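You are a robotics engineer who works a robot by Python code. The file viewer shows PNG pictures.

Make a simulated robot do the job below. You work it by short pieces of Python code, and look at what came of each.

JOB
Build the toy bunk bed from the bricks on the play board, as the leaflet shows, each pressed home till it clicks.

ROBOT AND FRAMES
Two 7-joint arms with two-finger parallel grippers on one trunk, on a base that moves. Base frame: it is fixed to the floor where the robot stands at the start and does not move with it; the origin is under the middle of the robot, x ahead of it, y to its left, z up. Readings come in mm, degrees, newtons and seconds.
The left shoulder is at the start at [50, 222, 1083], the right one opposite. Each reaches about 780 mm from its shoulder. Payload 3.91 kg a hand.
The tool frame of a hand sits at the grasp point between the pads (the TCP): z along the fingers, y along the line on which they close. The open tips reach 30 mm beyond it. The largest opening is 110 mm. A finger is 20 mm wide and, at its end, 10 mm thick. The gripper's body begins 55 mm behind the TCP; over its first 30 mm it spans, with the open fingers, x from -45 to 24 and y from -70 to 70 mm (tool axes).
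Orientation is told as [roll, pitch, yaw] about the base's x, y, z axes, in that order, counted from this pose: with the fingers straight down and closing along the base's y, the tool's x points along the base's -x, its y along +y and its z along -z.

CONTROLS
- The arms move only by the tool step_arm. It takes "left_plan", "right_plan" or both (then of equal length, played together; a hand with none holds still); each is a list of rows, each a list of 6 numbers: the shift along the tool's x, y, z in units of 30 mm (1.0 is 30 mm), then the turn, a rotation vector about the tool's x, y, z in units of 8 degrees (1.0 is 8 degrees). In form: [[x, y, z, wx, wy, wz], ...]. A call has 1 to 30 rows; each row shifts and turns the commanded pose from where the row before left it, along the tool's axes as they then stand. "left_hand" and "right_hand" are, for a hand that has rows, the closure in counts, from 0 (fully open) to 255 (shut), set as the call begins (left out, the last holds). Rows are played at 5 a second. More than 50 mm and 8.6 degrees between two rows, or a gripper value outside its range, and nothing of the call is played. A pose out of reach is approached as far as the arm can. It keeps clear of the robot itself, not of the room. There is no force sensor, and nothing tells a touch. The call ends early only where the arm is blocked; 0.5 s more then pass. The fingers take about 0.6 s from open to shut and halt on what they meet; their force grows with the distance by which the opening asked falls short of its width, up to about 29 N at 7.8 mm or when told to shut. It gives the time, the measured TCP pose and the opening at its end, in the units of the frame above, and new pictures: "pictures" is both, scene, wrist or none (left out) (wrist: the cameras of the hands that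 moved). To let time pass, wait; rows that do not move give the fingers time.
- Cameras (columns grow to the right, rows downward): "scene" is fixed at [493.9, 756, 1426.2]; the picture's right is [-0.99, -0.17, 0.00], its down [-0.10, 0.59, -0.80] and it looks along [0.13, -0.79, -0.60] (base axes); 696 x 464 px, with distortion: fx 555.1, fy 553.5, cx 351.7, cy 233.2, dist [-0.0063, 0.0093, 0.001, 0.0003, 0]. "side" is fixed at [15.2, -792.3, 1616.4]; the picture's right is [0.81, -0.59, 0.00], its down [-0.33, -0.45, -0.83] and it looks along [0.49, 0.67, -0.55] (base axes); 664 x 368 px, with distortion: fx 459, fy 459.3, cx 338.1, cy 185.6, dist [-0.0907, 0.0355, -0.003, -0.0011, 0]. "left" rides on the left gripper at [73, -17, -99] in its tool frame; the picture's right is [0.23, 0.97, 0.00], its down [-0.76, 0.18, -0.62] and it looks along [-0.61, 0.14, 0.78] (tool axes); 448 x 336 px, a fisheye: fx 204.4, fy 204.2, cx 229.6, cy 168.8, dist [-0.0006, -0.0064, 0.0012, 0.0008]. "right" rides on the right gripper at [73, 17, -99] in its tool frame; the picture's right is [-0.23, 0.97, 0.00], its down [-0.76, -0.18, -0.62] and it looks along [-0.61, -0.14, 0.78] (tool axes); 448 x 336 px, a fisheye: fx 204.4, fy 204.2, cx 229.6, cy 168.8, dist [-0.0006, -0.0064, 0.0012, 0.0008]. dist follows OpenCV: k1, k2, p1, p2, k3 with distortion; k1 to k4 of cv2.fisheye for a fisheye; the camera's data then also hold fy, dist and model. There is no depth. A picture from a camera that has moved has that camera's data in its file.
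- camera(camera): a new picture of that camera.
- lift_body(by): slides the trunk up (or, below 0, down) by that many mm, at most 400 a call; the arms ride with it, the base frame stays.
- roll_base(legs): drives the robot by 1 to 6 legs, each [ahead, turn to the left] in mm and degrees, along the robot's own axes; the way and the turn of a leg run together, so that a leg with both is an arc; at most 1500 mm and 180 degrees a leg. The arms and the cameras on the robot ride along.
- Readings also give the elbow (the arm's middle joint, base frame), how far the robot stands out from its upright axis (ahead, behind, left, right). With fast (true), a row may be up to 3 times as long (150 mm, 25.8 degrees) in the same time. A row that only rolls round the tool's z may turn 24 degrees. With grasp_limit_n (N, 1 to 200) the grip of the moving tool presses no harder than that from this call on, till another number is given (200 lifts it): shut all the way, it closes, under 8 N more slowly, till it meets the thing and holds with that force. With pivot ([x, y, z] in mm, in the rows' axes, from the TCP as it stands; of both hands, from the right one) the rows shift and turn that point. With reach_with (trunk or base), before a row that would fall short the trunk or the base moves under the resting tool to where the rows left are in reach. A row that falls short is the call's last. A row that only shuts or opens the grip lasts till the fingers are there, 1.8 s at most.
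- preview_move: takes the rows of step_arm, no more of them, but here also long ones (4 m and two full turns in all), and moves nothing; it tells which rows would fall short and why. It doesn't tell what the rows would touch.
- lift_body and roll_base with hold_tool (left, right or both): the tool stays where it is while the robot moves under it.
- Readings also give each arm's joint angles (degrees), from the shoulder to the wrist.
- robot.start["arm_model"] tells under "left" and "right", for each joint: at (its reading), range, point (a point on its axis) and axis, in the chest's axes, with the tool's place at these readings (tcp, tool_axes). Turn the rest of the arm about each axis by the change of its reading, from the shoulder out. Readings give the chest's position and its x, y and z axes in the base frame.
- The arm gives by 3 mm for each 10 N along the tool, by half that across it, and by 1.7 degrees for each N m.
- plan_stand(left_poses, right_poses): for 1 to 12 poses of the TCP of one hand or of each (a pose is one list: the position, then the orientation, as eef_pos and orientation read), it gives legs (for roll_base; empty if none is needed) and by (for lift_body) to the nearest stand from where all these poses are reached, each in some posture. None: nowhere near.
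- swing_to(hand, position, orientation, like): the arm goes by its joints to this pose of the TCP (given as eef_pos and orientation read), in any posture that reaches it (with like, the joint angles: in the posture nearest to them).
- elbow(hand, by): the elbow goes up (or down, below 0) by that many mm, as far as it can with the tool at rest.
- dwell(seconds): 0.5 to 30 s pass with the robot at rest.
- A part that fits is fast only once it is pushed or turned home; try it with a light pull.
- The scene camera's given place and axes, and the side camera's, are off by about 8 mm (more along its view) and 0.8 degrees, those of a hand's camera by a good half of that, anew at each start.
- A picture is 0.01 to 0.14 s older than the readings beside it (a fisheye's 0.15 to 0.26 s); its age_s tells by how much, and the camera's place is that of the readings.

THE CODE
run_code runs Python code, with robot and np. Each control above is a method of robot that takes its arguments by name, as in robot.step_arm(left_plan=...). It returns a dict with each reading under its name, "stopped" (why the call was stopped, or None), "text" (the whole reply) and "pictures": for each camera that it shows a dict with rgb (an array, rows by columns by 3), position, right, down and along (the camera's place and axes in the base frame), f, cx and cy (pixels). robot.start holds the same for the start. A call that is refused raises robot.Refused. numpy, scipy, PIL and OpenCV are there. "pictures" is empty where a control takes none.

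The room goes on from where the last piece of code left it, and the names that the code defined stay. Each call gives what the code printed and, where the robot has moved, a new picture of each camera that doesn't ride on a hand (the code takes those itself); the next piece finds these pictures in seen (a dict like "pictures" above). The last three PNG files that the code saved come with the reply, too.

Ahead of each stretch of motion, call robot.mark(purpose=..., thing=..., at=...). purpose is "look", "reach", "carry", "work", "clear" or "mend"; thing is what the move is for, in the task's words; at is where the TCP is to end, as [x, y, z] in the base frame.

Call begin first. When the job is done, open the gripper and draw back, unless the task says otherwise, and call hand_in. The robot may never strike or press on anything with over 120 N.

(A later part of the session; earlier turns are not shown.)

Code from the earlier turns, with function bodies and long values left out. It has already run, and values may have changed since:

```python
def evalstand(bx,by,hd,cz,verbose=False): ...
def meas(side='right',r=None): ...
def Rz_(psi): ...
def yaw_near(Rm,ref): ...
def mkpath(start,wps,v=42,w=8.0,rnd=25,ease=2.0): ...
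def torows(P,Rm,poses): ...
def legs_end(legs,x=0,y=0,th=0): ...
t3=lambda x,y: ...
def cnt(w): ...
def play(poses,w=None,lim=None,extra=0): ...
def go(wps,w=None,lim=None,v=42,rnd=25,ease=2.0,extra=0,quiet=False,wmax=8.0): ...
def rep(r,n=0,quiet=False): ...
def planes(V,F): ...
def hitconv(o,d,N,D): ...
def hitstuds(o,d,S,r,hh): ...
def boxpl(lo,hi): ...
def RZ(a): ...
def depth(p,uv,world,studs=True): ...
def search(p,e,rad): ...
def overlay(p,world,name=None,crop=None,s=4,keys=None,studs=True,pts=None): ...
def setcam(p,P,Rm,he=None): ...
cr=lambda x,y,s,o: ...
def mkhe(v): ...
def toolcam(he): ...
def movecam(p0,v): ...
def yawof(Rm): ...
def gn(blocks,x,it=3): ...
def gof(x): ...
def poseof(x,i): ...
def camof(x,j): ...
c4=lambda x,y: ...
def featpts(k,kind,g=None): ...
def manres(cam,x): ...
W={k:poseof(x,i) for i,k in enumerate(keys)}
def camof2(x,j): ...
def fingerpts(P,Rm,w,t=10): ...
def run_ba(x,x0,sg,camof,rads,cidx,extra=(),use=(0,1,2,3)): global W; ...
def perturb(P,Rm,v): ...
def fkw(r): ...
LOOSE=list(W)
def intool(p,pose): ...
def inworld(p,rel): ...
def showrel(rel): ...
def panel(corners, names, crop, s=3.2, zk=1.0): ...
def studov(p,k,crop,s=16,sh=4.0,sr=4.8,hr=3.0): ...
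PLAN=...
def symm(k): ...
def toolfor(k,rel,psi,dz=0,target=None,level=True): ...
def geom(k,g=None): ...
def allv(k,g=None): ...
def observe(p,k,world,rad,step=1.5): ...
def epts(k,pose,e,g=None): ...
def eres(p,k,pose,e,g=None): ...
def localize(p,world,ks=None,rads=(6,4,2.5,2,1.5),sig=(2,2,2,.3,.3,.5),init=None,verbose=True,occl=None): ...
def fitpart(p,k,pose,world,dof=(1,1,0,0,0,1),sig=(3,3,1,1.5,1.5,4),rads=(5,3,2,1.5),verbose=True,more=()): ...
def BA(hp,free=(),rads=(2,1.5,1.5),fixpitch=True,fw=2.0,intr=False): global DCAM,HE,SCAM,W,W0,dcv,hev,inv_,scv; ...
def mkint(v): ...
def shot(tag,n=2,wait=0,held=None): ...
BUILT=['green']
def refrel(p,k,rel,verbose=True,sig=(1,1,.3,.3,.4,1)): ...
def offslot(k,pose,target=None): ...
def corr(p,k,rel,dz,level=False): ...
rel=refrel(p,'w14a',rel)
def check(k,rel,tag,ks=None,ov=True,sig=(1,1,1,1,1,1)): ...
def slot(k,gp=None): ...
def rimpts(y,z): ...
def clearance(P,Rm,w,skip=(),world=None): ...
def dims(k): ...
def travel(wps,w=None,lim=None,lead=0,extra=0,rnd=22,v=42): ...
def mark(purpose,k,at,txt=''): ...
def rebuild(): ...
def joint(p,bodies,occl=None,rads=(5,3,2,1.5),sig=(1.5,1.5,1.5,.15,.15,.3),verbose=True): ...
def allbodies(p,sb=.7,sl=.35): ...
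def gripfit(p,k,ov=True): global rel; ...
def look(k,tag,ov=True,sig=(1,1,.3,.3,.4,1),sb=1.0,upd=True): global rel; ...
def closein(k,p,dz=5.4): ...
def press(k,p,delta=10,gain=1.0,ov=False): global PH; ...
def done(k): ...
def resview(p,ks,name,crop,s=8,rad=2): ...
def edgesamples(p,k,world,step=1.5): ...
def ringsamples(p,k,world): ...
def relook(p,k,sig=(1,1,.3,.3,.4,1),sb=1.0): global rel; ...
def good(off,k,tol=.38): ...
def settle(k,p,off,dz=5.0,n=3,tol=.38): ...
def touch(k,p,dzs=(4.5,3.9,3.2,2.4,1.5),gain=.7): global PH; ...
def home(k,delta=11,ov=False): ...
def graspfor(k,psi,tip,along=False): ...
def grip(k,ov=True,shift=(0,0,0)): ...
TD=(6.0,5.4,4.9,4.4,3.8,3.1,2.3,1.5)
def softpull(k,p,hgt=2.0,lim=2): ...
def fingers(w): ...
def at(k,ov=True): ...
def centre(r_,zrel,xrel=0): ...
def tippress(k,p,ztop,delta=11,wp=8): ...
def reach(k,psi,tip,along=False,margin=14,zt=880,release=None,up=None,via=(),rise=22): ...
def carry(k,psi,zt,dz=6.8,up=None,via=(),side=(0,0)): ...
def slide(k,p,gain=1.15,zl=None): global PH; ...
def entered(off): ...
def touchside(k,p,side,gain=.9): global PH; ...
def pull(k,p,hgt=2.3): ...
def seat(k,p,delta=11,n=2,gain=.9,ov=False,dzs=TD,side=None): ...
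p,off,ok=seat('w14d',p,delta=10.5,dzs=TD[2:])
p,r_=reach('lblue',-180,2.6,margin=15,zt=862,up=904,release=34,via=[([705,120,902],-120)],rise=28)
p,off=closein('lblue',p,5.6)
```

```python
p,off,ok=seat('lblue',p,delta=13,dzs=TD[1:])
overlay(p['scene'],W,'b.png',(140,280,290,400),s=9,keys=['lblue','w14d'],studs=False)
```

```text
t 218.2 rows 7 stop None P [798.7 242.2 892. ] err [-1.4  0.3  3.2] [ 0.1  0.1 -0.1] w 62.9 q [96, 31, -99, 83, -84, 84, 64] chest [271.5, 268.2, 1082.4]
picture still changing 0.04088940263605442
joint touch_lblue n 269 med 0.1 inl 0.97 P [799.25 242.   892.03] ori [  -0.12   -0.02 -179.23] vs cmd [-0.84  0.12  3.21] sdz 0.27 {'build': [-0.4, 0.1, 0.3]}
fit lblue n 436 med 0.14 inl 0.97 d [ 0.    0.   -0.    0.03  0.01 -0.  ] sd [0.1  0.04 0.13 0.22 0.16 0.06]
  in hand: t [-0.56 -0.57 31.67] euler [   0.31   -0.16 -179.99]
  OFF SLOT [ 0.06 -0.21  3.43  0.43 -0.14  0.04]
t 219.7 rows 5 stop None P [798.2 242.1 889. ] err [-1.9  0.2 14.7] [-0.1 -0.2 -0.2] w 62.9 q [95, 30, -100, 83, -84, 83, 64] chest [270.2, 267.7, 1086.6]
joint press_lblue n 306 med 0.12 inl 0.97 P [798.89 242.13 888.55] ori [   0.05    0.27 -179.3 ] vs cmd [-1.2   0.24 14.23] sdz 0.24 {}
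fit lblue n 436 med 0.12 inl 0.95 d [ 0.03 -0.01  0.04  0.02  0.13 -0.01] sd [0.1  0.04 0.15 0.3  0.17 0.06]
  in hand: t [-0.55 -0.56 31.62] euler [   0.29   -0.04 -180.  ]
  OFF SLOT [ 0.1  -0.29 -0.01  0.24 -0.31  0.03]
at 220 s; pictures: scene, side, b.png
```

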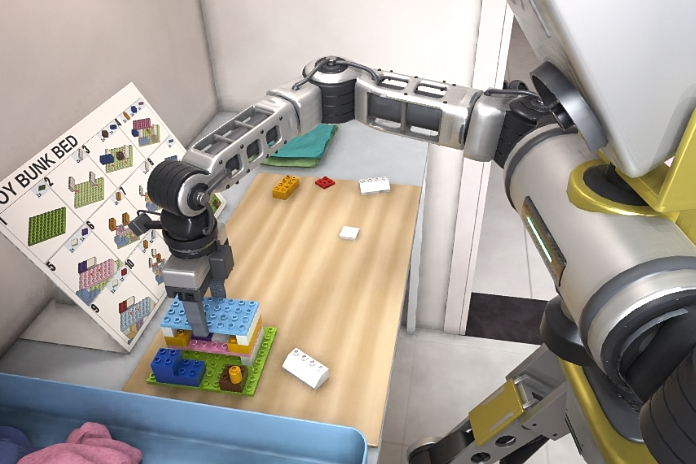

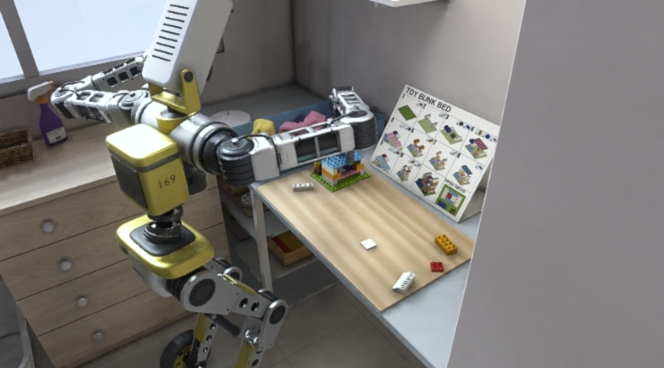

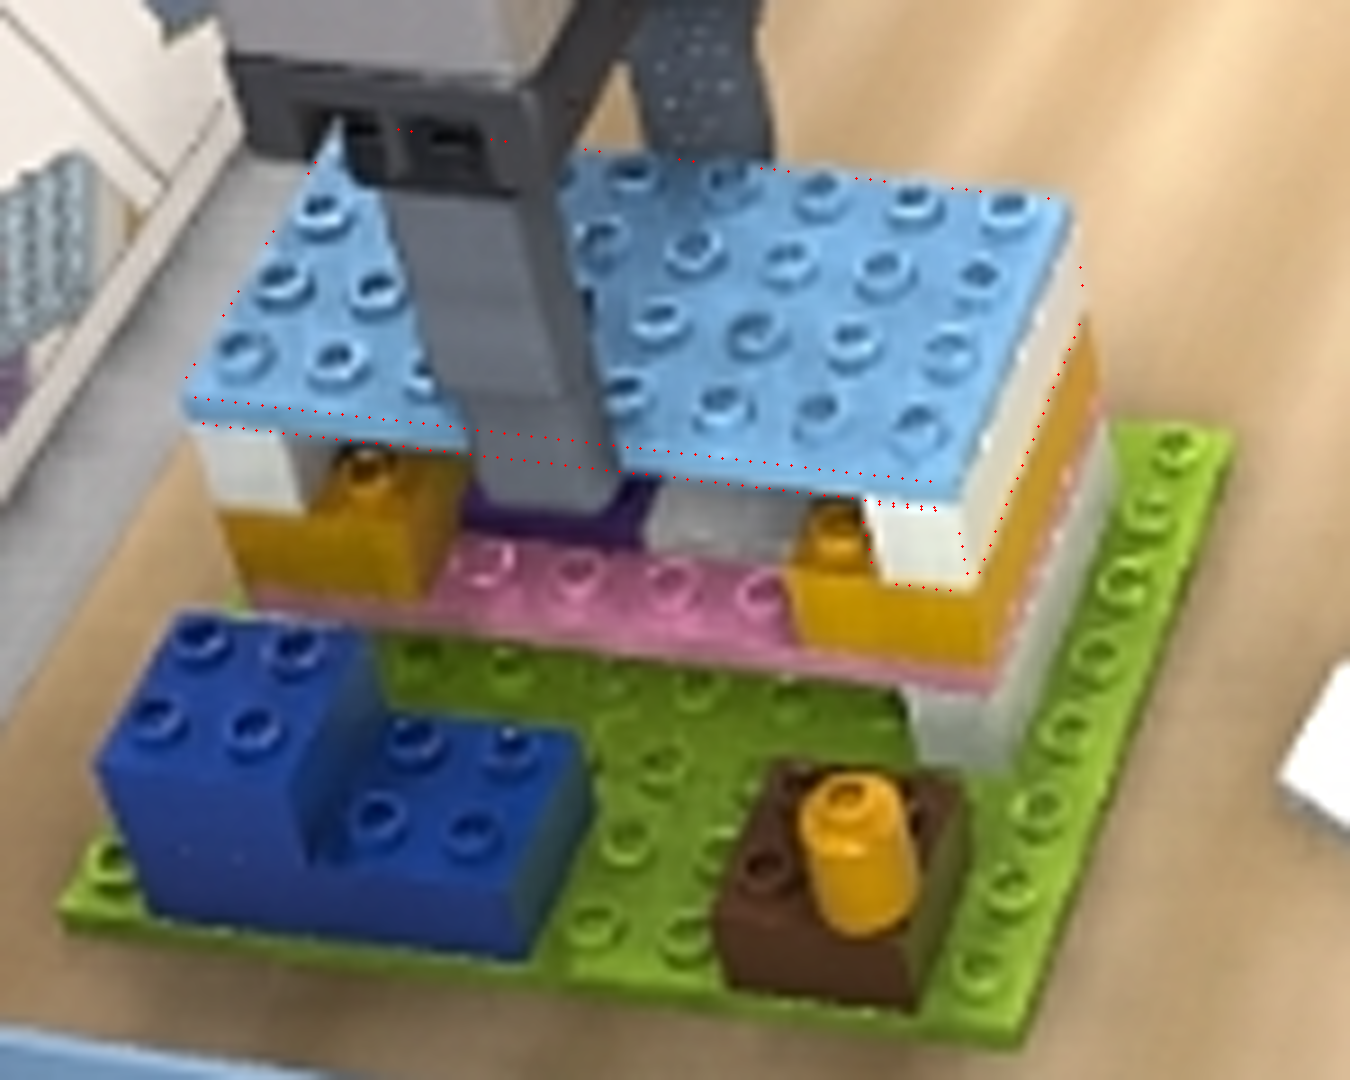

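```python
assert pull('lblue',p)
OFFG=np.array([-1.8,-.7,1.3]); OFFB=np.array([-1.2,0,1.3])
p,r_=reach('red',-215,4.5,margin=14,zt=862,up=912,release=72,via=[([780,130,910],-188)],rise=24)
centre(r_,34.5)
p=grip('red',ov=False)
assert abs(rel[0][1]+.5)<1 and 33.3<rel[0][2]<35.8
p,off=carry('red',-180,926,dz=8,up=862,via=[([795,130,924],-187)])
```

```text
t 221.0 rows 4 stop None P [798.5 240.3 890.8] err [-1.6 -1.6  0.6] [-0.   0.2 -0.3] w 62.9 q [96, 31, -100, 83, -84, 84, 64] chest [272.3, 268.3, 1087.4]
loc pull_lblue n 306 med 0.09 inl 0.97 P [798.6  241.89 888.41] ori [  -0.1     0.46 -179.32] vs cmd [-1.49  0.   -1.84] sd [0.43 0.43 0.29]
fit lblue n 436 med 0.13 inl 0.96 d [0.02 0.   0.05 0.02 0.18 0.  ] sd [0.1  0.04 0.15 0.31 0.18 0.06]
  hand rose by (reading) 2.6 ; part against the build [-0.1  -0.44 -0.14  0.39 -0.44  0.02] slip [ 0.01 -0.   -0.05]
grasp [ 735.2 -248.5  821. ] -217.6 [(24.0, 'or3'), (51.6, 'slopeB')]
t 222.8 rows 3 stop None P [799.7 242.  912.9] err [-0.4  0.1  1.4] [ 0.  -0.1 -0.1] w 71.9 q [98, 31, -99, 84, -83, 86, 64] chest [272.2, 268.3, 1087.4]
t 226.3 rows 15 stop None P [ 731.9 -250.1  820.9] err [-5.1 -2.3  1.2] [-0.14 -0.02 -0.19] w 45.5 q [86, 91, -101, 77, -87, 76, 37] chest [272.2, 268.3, 1087.4]
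joint at_red n 398 med 0.14 inl 0.94 P [ 733.34 -250.96  822.11] ori [  0.17   0.11 142.29] vs cmd [-3.66 -3.13  2.38] sdz 0.32 {'red': [-0.3, 0.0, -0.4]}
  in hand: t [-0.29 -3.01 35.57] euler [  0.11  -0.17 -90.33]
t 227.9 rows 1 stop None P [ 734.  -247.2  819.6] err [-4.3 -1.5  0.9] [-0.14 -0.02 -0.09] w 30.8 q [86, 90, -101, 77, -87, 75, 37] chest [272.2, 268.3, 1087.4]
picture still changing 0.21465109481292516
joint grip_red n 355 med 0.16 inl 0.93 P [ 734.82 -248.27  819.6 ] ori [  0.2    0.14 142.3 ] vs cmd [-3.48 -2.6   0.94] sdz 0.34 {'red': [-0.5, 0.1, -0.2]}
  in hand: t [-0.29 -0.57 33.07] euler [  0.14  -0.2  -90.5 ]
Traceback (most recent call last):
  File "code87", line 7, in <module>
    assert abs(rel[0][1]+.5)<1 and 33.3<rel[0][2]<35.8
           ^^^^^^^^^^^^^^^^^^^^^^^^^^^^^^^^^^^^^^^^^^^
AssertionError
at 228 s; pictures: scene, side
```

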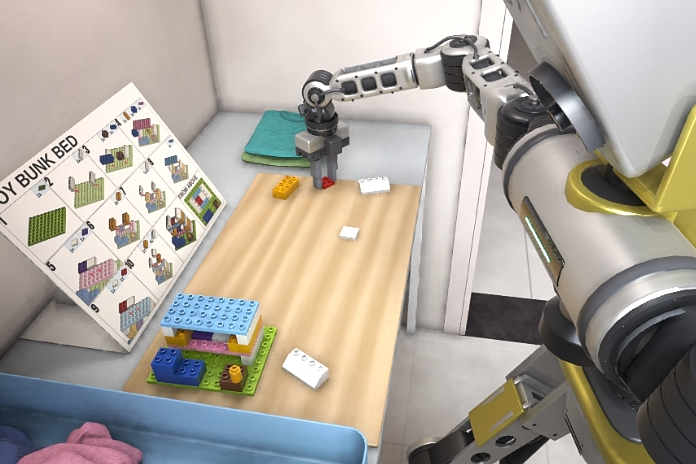

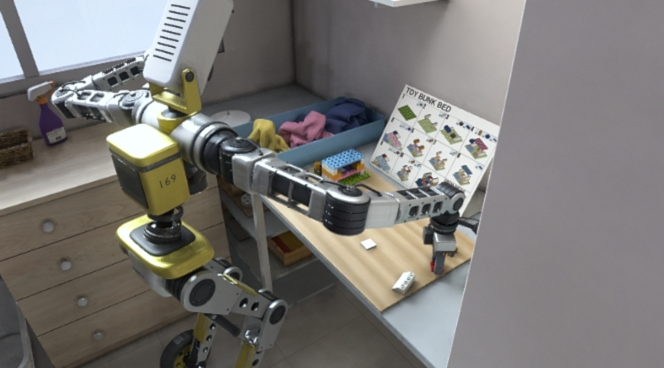

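```python
OFFB=np.array([-1.5,-.5,1.2])
p,off=carry('red',-180,926,dz=7.8,up=862,via=[([795,130,924],-187)])
if max(abs(off[0]),abs(off[1]))>1.2: p,off=closein('red',p,5.8)
p,off,ok=seat('red',p,delta=3,dzs=TD[1:])
```

```text
place [816.3 243.2 903. ] [   0.     0.  -178.7] finger room when home [(-2.7, 'lblue'), (22.8, 'w14c'), (24.5, 'or1')]
t 231.8 rows 16 stop None P [815.4 242.5 903.7] err [-0.9 -0.7  0.7] [-0.1  -0.2  -0.21] w 30.8 q [92, 29, -92, 78, -88, 89, 61] chest [272.2, 268.3, 1087.8]
joint hover_red n 512 med 0.13 inl 0.95 P [816.05 243.42 903.42] ori [   0.17    0.26 -178.9 ] vs cmd [-0.25  0.24  0.42] sdz 0.18 {}
fit red n 146 med 0.16 inl 0.92 d [ 0.05  0.07 -0.05 -0.05 -0.    0.12] sd [0.17 0.15 0.27 0.28 0.39 0.42]
  in hand: t [-0.36 -0.62 33.12] euler [  0.08  -0.2  -90.38]
  OFF SLOT [ 1.6   1.03  6.97 -0.18 -0.04  0.13]
t 232.5 rows 1 stop None P [813.8 240.8 901.8] err [-0.9 -1.3 -0. ] [-0.1  -0.2  -0.08] w 30.8 q [92, 30, -92, 79, -88, 89, 61] chest [272.2, 268.3, 1087.8]
joint near_red n 517 med 0.13 inl 0.95 P [814.26 241.39 902.39] ori [   0.16    0.21 -178.91] vs cmd [-0.46 -0.74  0.56] sdz 0.18 {'build': [0.0, -0.4, 0.1]}
fit red n 143 med 0.12 inl 0.94 d [ 0.01 -0.01 -0.08 -0.05 -0.01  0.01] sd [0.18 0.15 0.27 0.27 0.39 0.42]
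  in hand: t [-0.34 -0.64 33.2 ] euler [  0.03  -0.21 -90.37]
  OFF SLOT [-0.28 -0.59  5.86 -0.18 -0.05  0.04]
t 234.4 rows 7 stop None P [814.2 242.1 899.9] err [-0.8 -0.6  2.4] [-0.1  -0.2  -0.04] w 30.8 q [92, 30, -93, 79, -88, 89, 61] chest [272.1, 268.3, 1087.8]
joint touch_red n 506 med 0.14 inl 0.95 P [814.16 242.08 899.49] ori [   0.15    0.23 -178.91] vs cmd [-0.79 -0.6   2.02] sdz 0.18 {}
fit red n 146 med 0.14 inl 0.91 d [ 0.01  0.04  0.    0.07  0.01 -0.15] sd [0.18 0.15 0.27 0.28 0.39 0.42]
  in hand: t [-0.39 -0.65 33.2 ] euler [  0.1   -0.2  -90.52]
  OFF SLOT [-0.27  0.06  2.96 -0.14 -0.05 -0.15]
t 235.3 rows 2 stop None P [814.2 242.1 899.5] err [-0.8 -0.6  6.5] [ 0.01 -0.3  -0.04] w 30.8 q [92, 30, -93, 79, -88, 88, 61] chest [270.8, 267.8, 1087.4]
joint press_red n 526 med 0.13 inl 0.95 P [814.05 242.08 899.15] ori [   0.07    0.33 -178.9 ] vs cmd [-0.91 -0.59  6.18] sdz 0.17 {}
fit red n 142 med 0.16 inl 0.89 d [ 0.02  0.05 -0.04  0.36  0.06 -0.16] sd [0.19 0.28 0.55 0.53 0.65 0.48]
  in hand: t [-0.41 -0.66 33.24] euler [  0.39  -0.15 -90.53]
  OFF SLOT [-0.27  0.08  2.57  0.06 -0.08 -0.15]
at 235 s; pictures: scene, side, a.png
```

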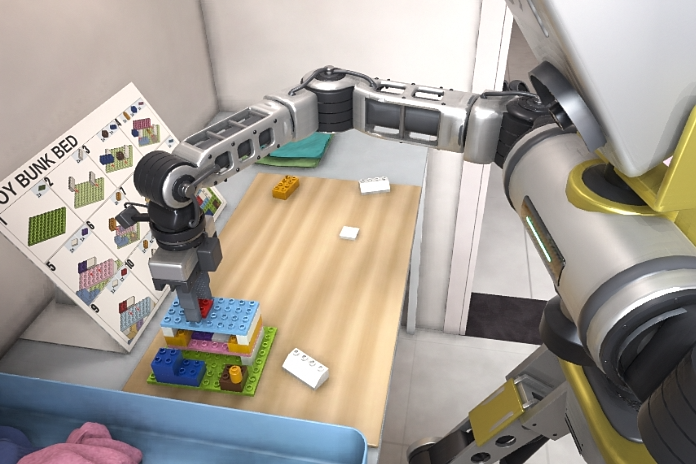

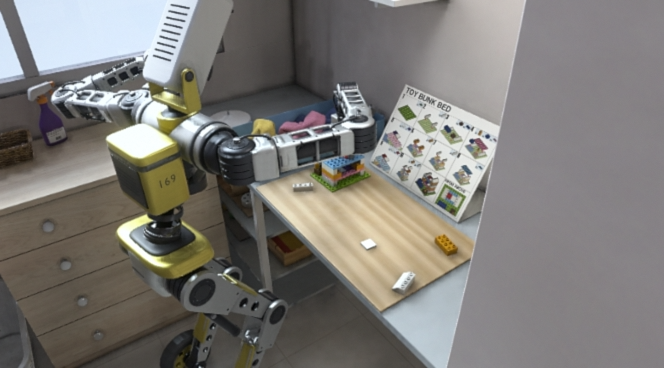

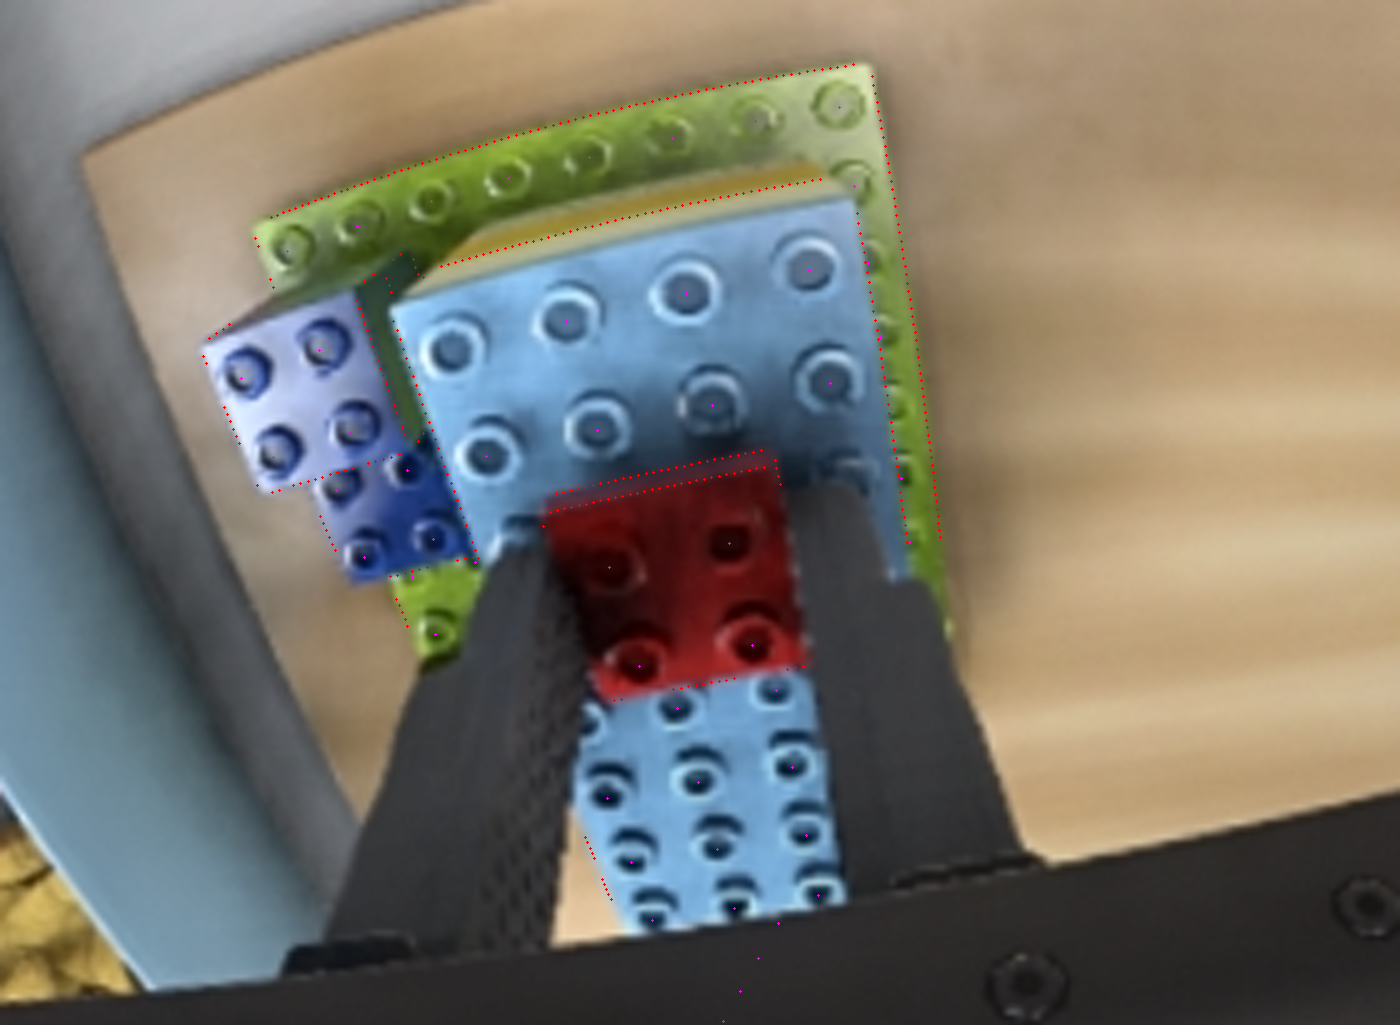

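```python
q,ZT=tippress('red',p,6.4)
print(ZT)
```

```text
t 239.4 rows 0 stop None P [813.1 242.  904.6] err [-1.5 -0.7 10.6] [ 0.11 -0.3  -0.04] w 7.6 q [92, 30, -92, 79, -88, 89, 61] chest [270.1, 267.8, 1087.7]
joint tip_red n 549 med 0.14 inl 0.95 P [813.68 242.08 905.37] ori [   0.02    0.42 -178.9 ] vs cmd [-0.94 -0.59 11.38] sdz 0.19 {}
  tips above the neighbouring studs: 6.22 home would be 6.4
fit red n 37 med 0.21 inl 0.89 d [-0.    0.02 -0.14  0.02  0.01  0.06] sd [0.15 0.11 0.59 0.5  0.49 0.29]
  OFF SLOT [-0.    0.02 -0.14  0.02  0.01  0.06]
899.1470585305182
at 239 s; pictures: scene, side, a.png
```

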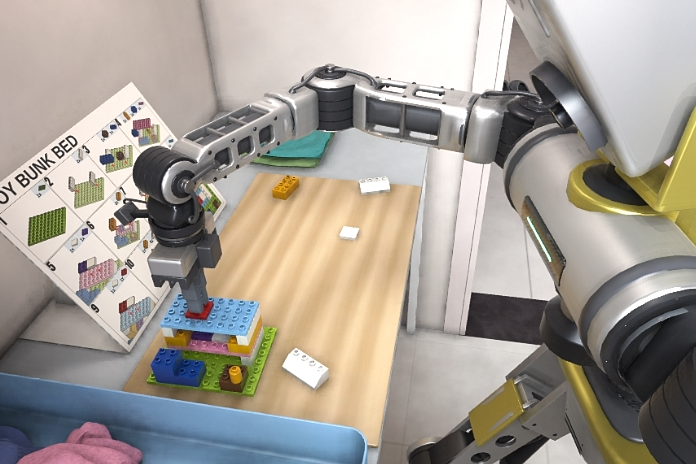

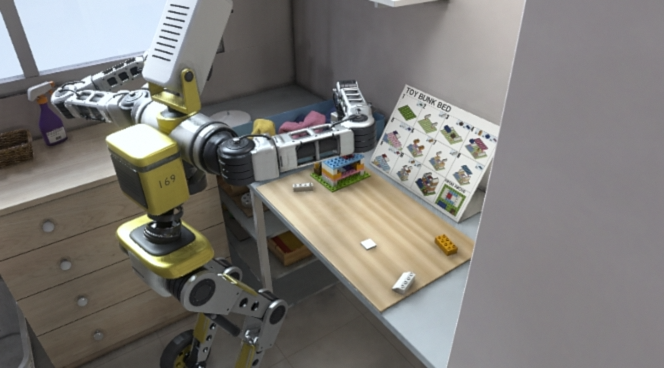

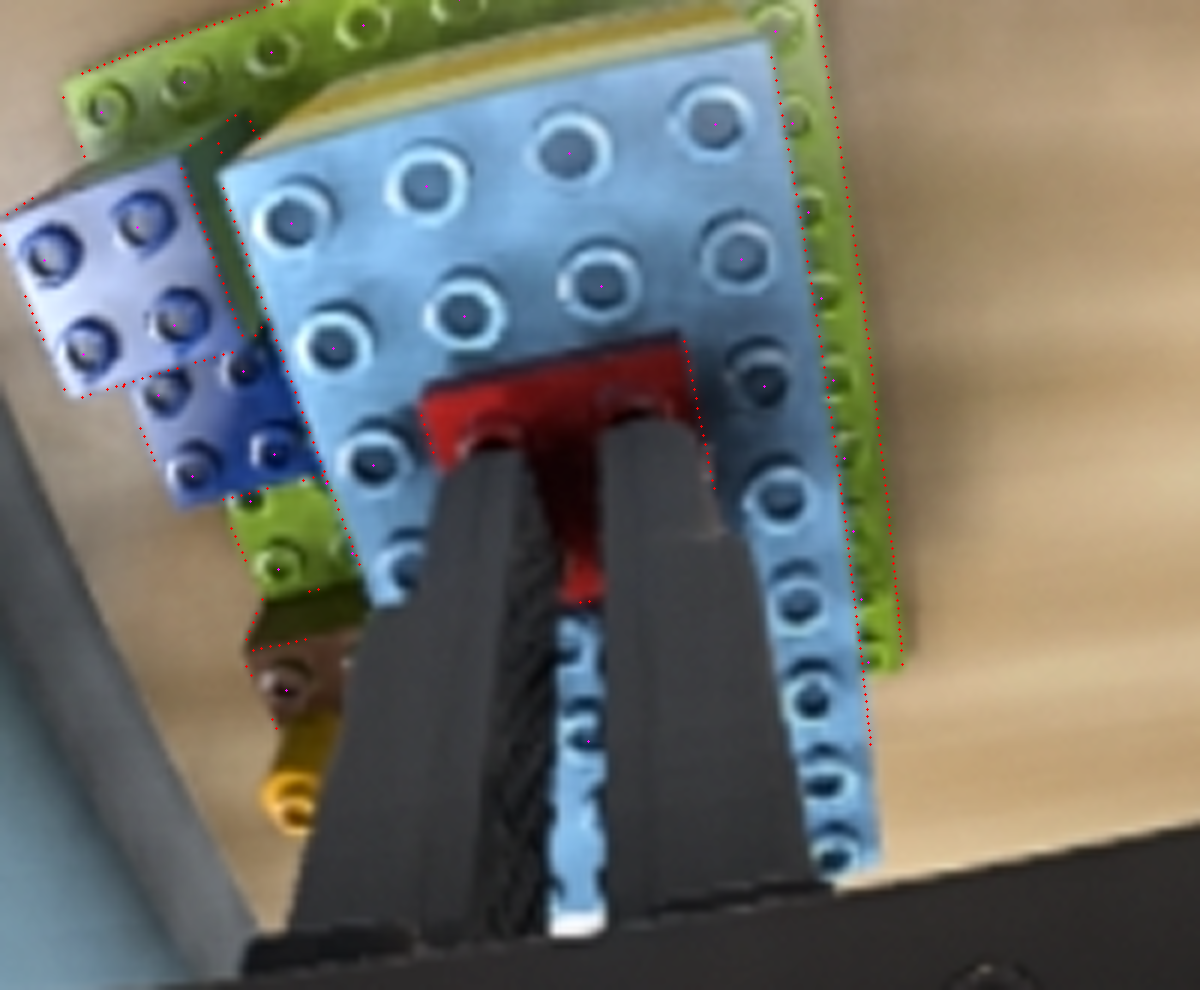

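```python
done('red')
print(BUILT, LOOSE)
for k in ('tileB','or3','slopeA','slopeB'):
    print(k, W[k][0].round(1), PLAN[k], slot(k)[0].round(1))
p,r_=reach('tileB',-183,4.5,margin=12,zt=862,up=925,release='lift',rise=24,via=[(np.array([760,130,922.]),-181)])
print(r_[0])
```

```text
['green', 'w14a', 'w14b', 'blue24', 'brown', 'lamp', 'blue22', 'pink', 'purple', 'tileA', 'or1', 'or2', 'w14c', 'w14d', 'lblue', 'red'] ['slopeA', 'or3', 'slopeB', 'tileB', 'green']
tileB [649.3 -73.6 786.5] (5.5, 2.5, 3, 2, 0) [782.  242.3 863.3]
or3 [ 812.6 -206.6  786.5] (7.5, 2.5, 3, 2, 90) [750.  241.9 863.6]
slopeA [654.4 268.1 786.5] (1.5, 2.5, 3, 2, -90) [846.  243.2 863.6]
slopeB [ 624.5 -241.4  786.5] (7.5, 2.5, 4, 2, 90) [750.  241.9 882.8]
grasp [649.3 -73.6 821. ] -185.6 [(102.4, 'slopeB')]
t 240.3 rows 2 stop None P [814.5 242.9 920. ] err [-0.1  0.2  2. ] [ 0.    0.   -0.04] w 7.6 q [94, 30, -91, 79, -87, 91, 61] chest [272.8, 268.3, 1088.4]
t 243.2 rows 12 stop None P [648.1 -72.5 820.6] err [-3.   0.4  0.9] [ 0.13  0.29 -0.1 ] w 43.7 q [80, 97, -97, 122, -98, 75, 44] chest [272.7, 268.3, 1088.5]
picture still changing 0.07354113520408163
joint at_tileB n 297 med 0.11 inl 0.99 P [648.52 -74.4  822.35] ori [ -0.14  -0.34 174.29] vs cmd [-2.59 -1.46  2.62] sdz 0.27 {}
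  in hand: t [ 0.72 -0.8  35.82] euler [  -0.14   -0.34 -179.87]
[ 0.72091188 -0.79749518 35.82028995]
at 243 s; pictures: scene, side
```

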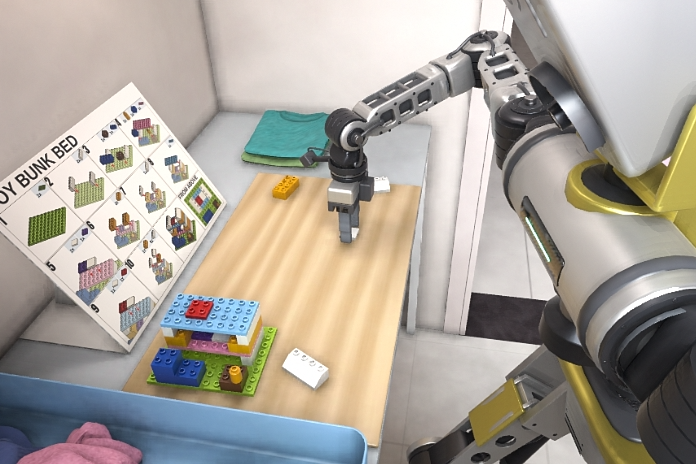

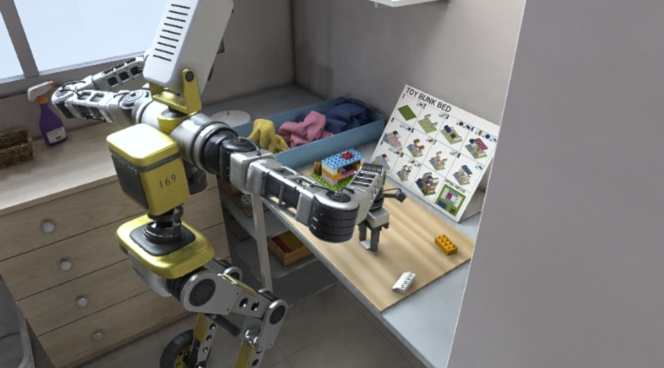

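```python
centre(r_,34.9)
p=grip('tileB'); print(rel[0])
```

```text
t 244.8 rows 1 stop None P [650.3 -73.2 819.4] err [-1.6 -0.5  0.6] [ 0.13  0.29 -0.1 ] w 31.0 q [80, 97, -97, 122, -98, 75, 44] chest [272.7, 268.3, 1088.5]
picture still changing 0.15383184523809523
joint grip_tileB n 233 med 0.13 inl 0.97 P [649.35 -73.39 820.36] ori [ -0.09  -0.33 174.55] vs cmd [-2.5  -0.67  1.55] sdz 0.32 {'tileB': [-1.0, -0.5, 0.3]}
  in hand: t [-0.99 -0.7  33.84] euler [  -0.09   -0.33 -179.8 ]
[-0.99212581 -0.69669503 33.83833188]
at 245 s; pictures: scene, side, g.png
```

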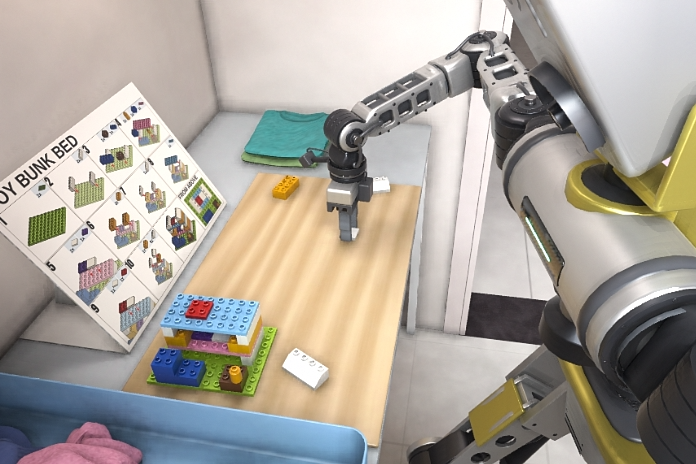

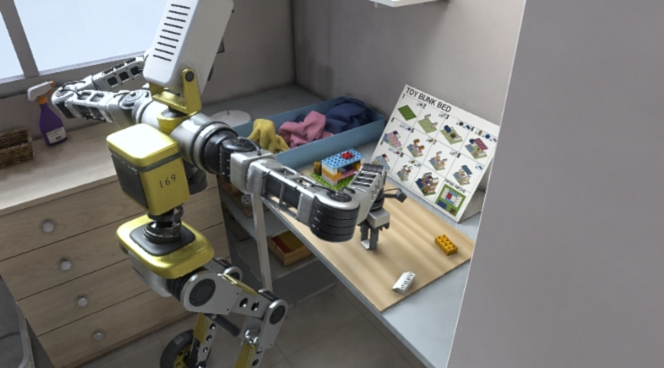

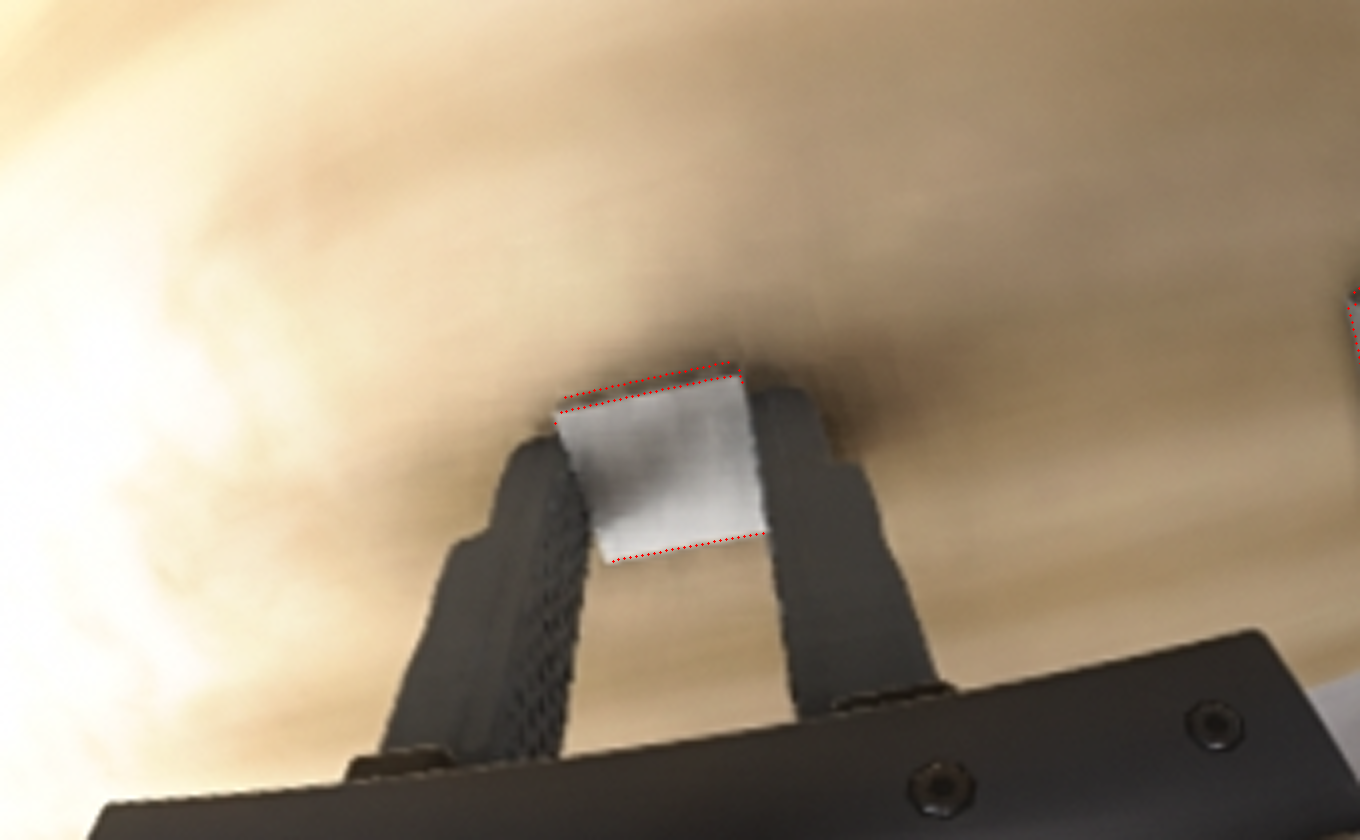

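```python
p,off=carry('tileB',-180,926,dz=9,up=862,via=[(np.array([760,130,926.]),-181)],side=(-1.5,0)); print(off)
```

```text
place [784.8 242.  905. ] [   0.     0.  -179.1] finger room when home [(-2.0, 'lblue'), (4.8, 'red'), (24.4, 'w14d')]
t 247.9 rows 12 stop None P [781.3 243.4 907.1] err [-2.   1.4  2.1] [ 0.1  -0.1  -0.15] w 31.0 q [92, 33, -91, 88, -89, 90, 68] chest [272.3, 269.0, 1089.1]
joint hover_tileB n 797 med 0.13 inl 0.93 P [781.25 243.37 906.62] ori [  -0.09    0.08 -179.25] vs cmd [-2.09  1.41  1.65] sdz 0.13 {'build': [-0.2, 0.2, -0.4]}
fit tileB n 132 med 0.1 inl 0.98 d [ 0.03 -0.21  0.03  0.01 -0.02  0.05] sd [0.15 0.25 0.27 0.3  0.32 0.39]
  in hand: t [-0.96 -0.49 33.81] euler [  -0.08   -0.36 -179.76]
  OFF SLOT [-1.69  1.49  9.48  0.02 -0.44  0.26]
[-1.69  1.49  9.48  0.02 -0.44  0.26]
at 248 s; pictures: scene, side, a.png
```

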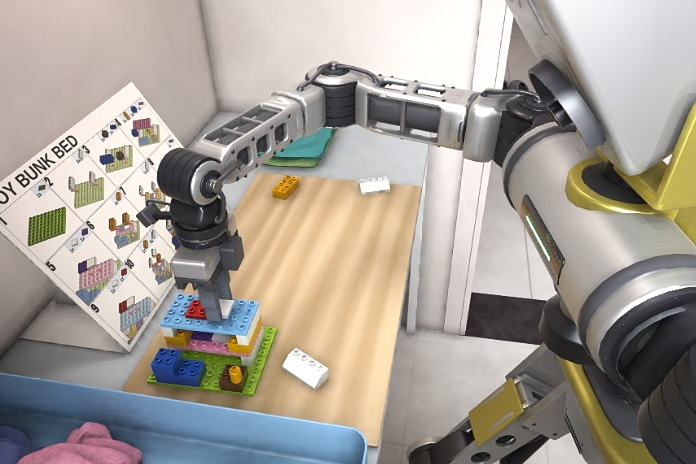

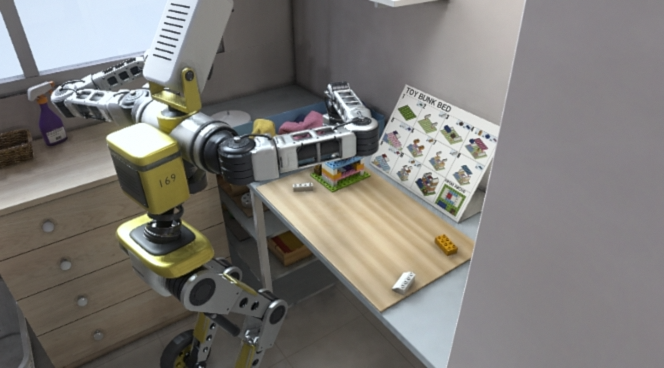

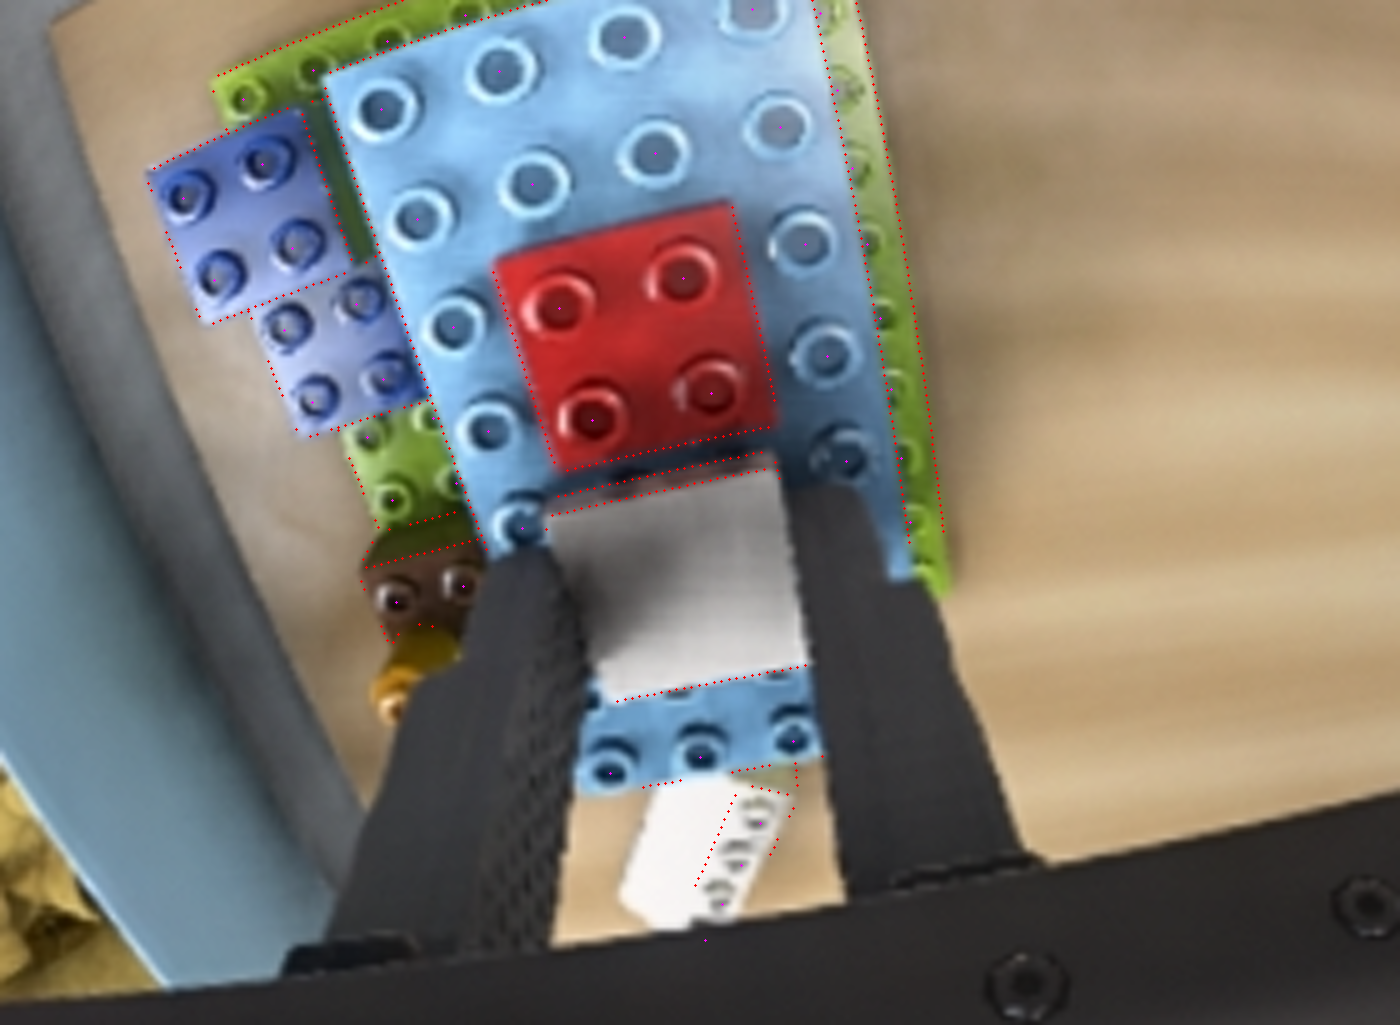

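```python
p,off,ok=seat('tileB',p,delta=5,side=(-1.0,0),ov=True); print(off,ok)
```

```text
t 250.2 rows 9 stop None P [782.9 241.4 901.4] err [-2.   0.8  4.4] [ 0.3   0.   -0.29] w 31.0 q [91, 33, -91, 88, -89, 89, 68] chest [271.8, 269.1, 1089.2]
joint touch_tileB n 764 med 0.13 inl 0.95 P [783.94 240.89 901.34] ori [  -0.35    0.03 -179.67] vs cmd [-0.93  0.25  4.34] sdz 0.12 {'build': [0.6, 0.4, -0.4]}
fit tileB n 89 med 0.1 inl 0.93 d [-0.03  0.03  0.05  0.01  0.1   0.17] sd [0.17 0.26 0.27 0.3  0.33 0.46]
  in hand: t [-1.   -0.52 33.76] euler [  -0.06   -0.26 -179.59]
  OFF SLOT [ 0.46 -1.37  4.25  0.29 -0.29  0.41]
t 251.9 rows 6 stop None P [783.8 241.6 900.4] err [-0.5 -0.6  3.4] [-0.1  -0.1  -0.05] w 31.0 q [91, 33, -91, 88, -89, 89, 68] chest [272.0, 268.9, 1089.2]
joint slide_tileB n 769 med 0.13 inl 0.93 P [783.95 242.84 900.41] ori [   0.15    0.18 -179.81] vs cmd [-0.35  0.6   3.42] sdz 0.13 {'build': [0.4, 0.4, 0.3]}
fit tileB n 89 med 0.08 inl 0.96 d [-0.01  0.03  0.04  0.01  0.07  0.06] sd [0.17 0.25 0.27 0.3  0.32 0.46]
  in hand: t [-0.98 -0.52 33.77] euler [  -0.07   -0.29 -179.7 ]
  OFF SLOT [ 0.05 -0.03  3.3  -0.22 -0.47 -0.17]
t 252.8 rows 2 stop None P [783.6 242.5 899. ] err [-0.7  0.3  8.5] [ 0.   -0.1  -0.05] w 31.0 q [91, 33, -91, 88, -89, 89, 68] chest [270.6, 268.3, 1088.5]
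joint press_tileB n 794 med 0.13 inl 0.93 P [783.95 243.1  899.22] ori [   0.07    0.19 -179.74] vs cmd [-0.35  0.86  8.72] sdz 0.12 {}
fit tileB n 89 med 0.1 inl 0.98 d [ 0.01  0.05  0.05  0.04 -0.   -0.01] sd [0.36 0.25 0.63 0.66 0.53 0.52]
  in hand: t [-0.96 -0.54 33.76] euler [  -0.04   -0.36 -179.76]
  OFF SLOT [ 0.07 -0.    2.12 -0.11 -0.55 -0.21]
[ 0.07 -0.    2.12 -0.11 -0.55 -0.21] False
at 253 s; pictures: scene, side, a.png
```

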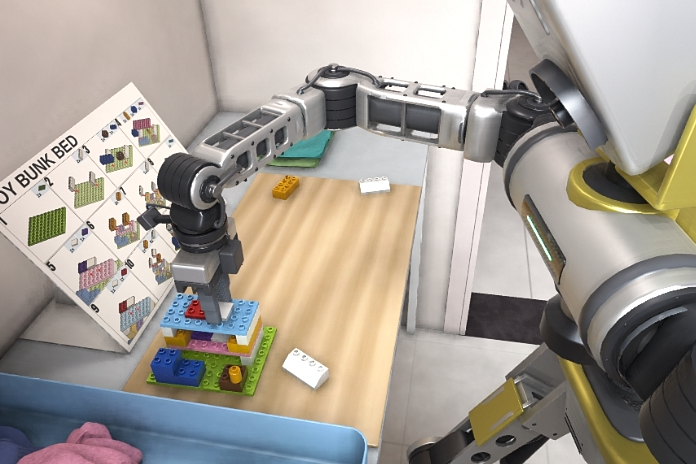

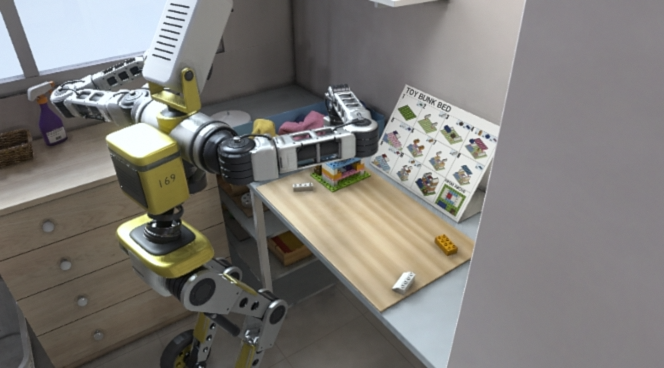

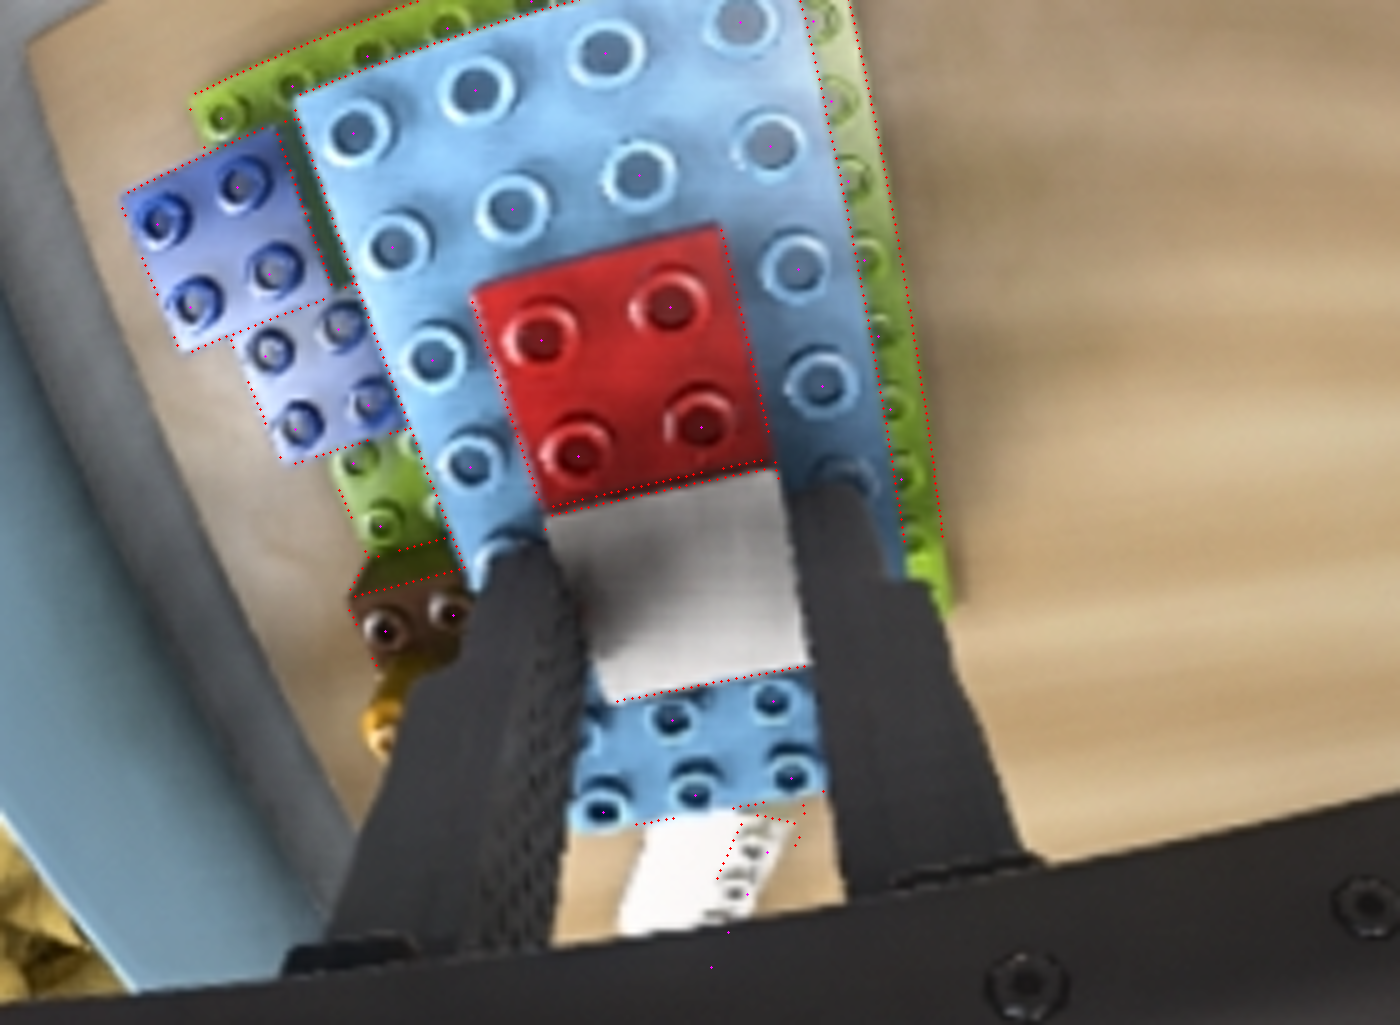

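```python
q,ZT=tippress('tileB',p,2.25,delta=10.5)
```

```text
t 257.2 rows 0 stop None P [782.1 241.6 901.7] err [-1.2 -0.6 12.4] [ 0.3  -0.4  -0.05] w 7.6 q [91, 33, -91, 88, -89, 90, 68] chest [270.3, 268.8, 1085.1]
joint tip_tileB n 910 med 0.14 inl 0.92 P [782.4  243.08 901.11] ori [  -0.2     0.39 -179.6 ] vs cmd [-0.93  0.84 11.8 ] sdz 0.13 {'build': [-0.4, -0.5, 0.1]}
  tips above the neighbouring studs: 1.9 home would be 2.25
fit tileB n 75 med 0.11 inl 0.99 d [ 0.02 -0.02 -0.01  0.    0.02  0.  ] sd [0.14 0.11 0.4  0.48 0.46 0.27]
  OFF SLOT [ 0.02 -0.02 -0.01  0.    0.02  0.  ]
at 257 s; pictures: scene, side, a.png
```

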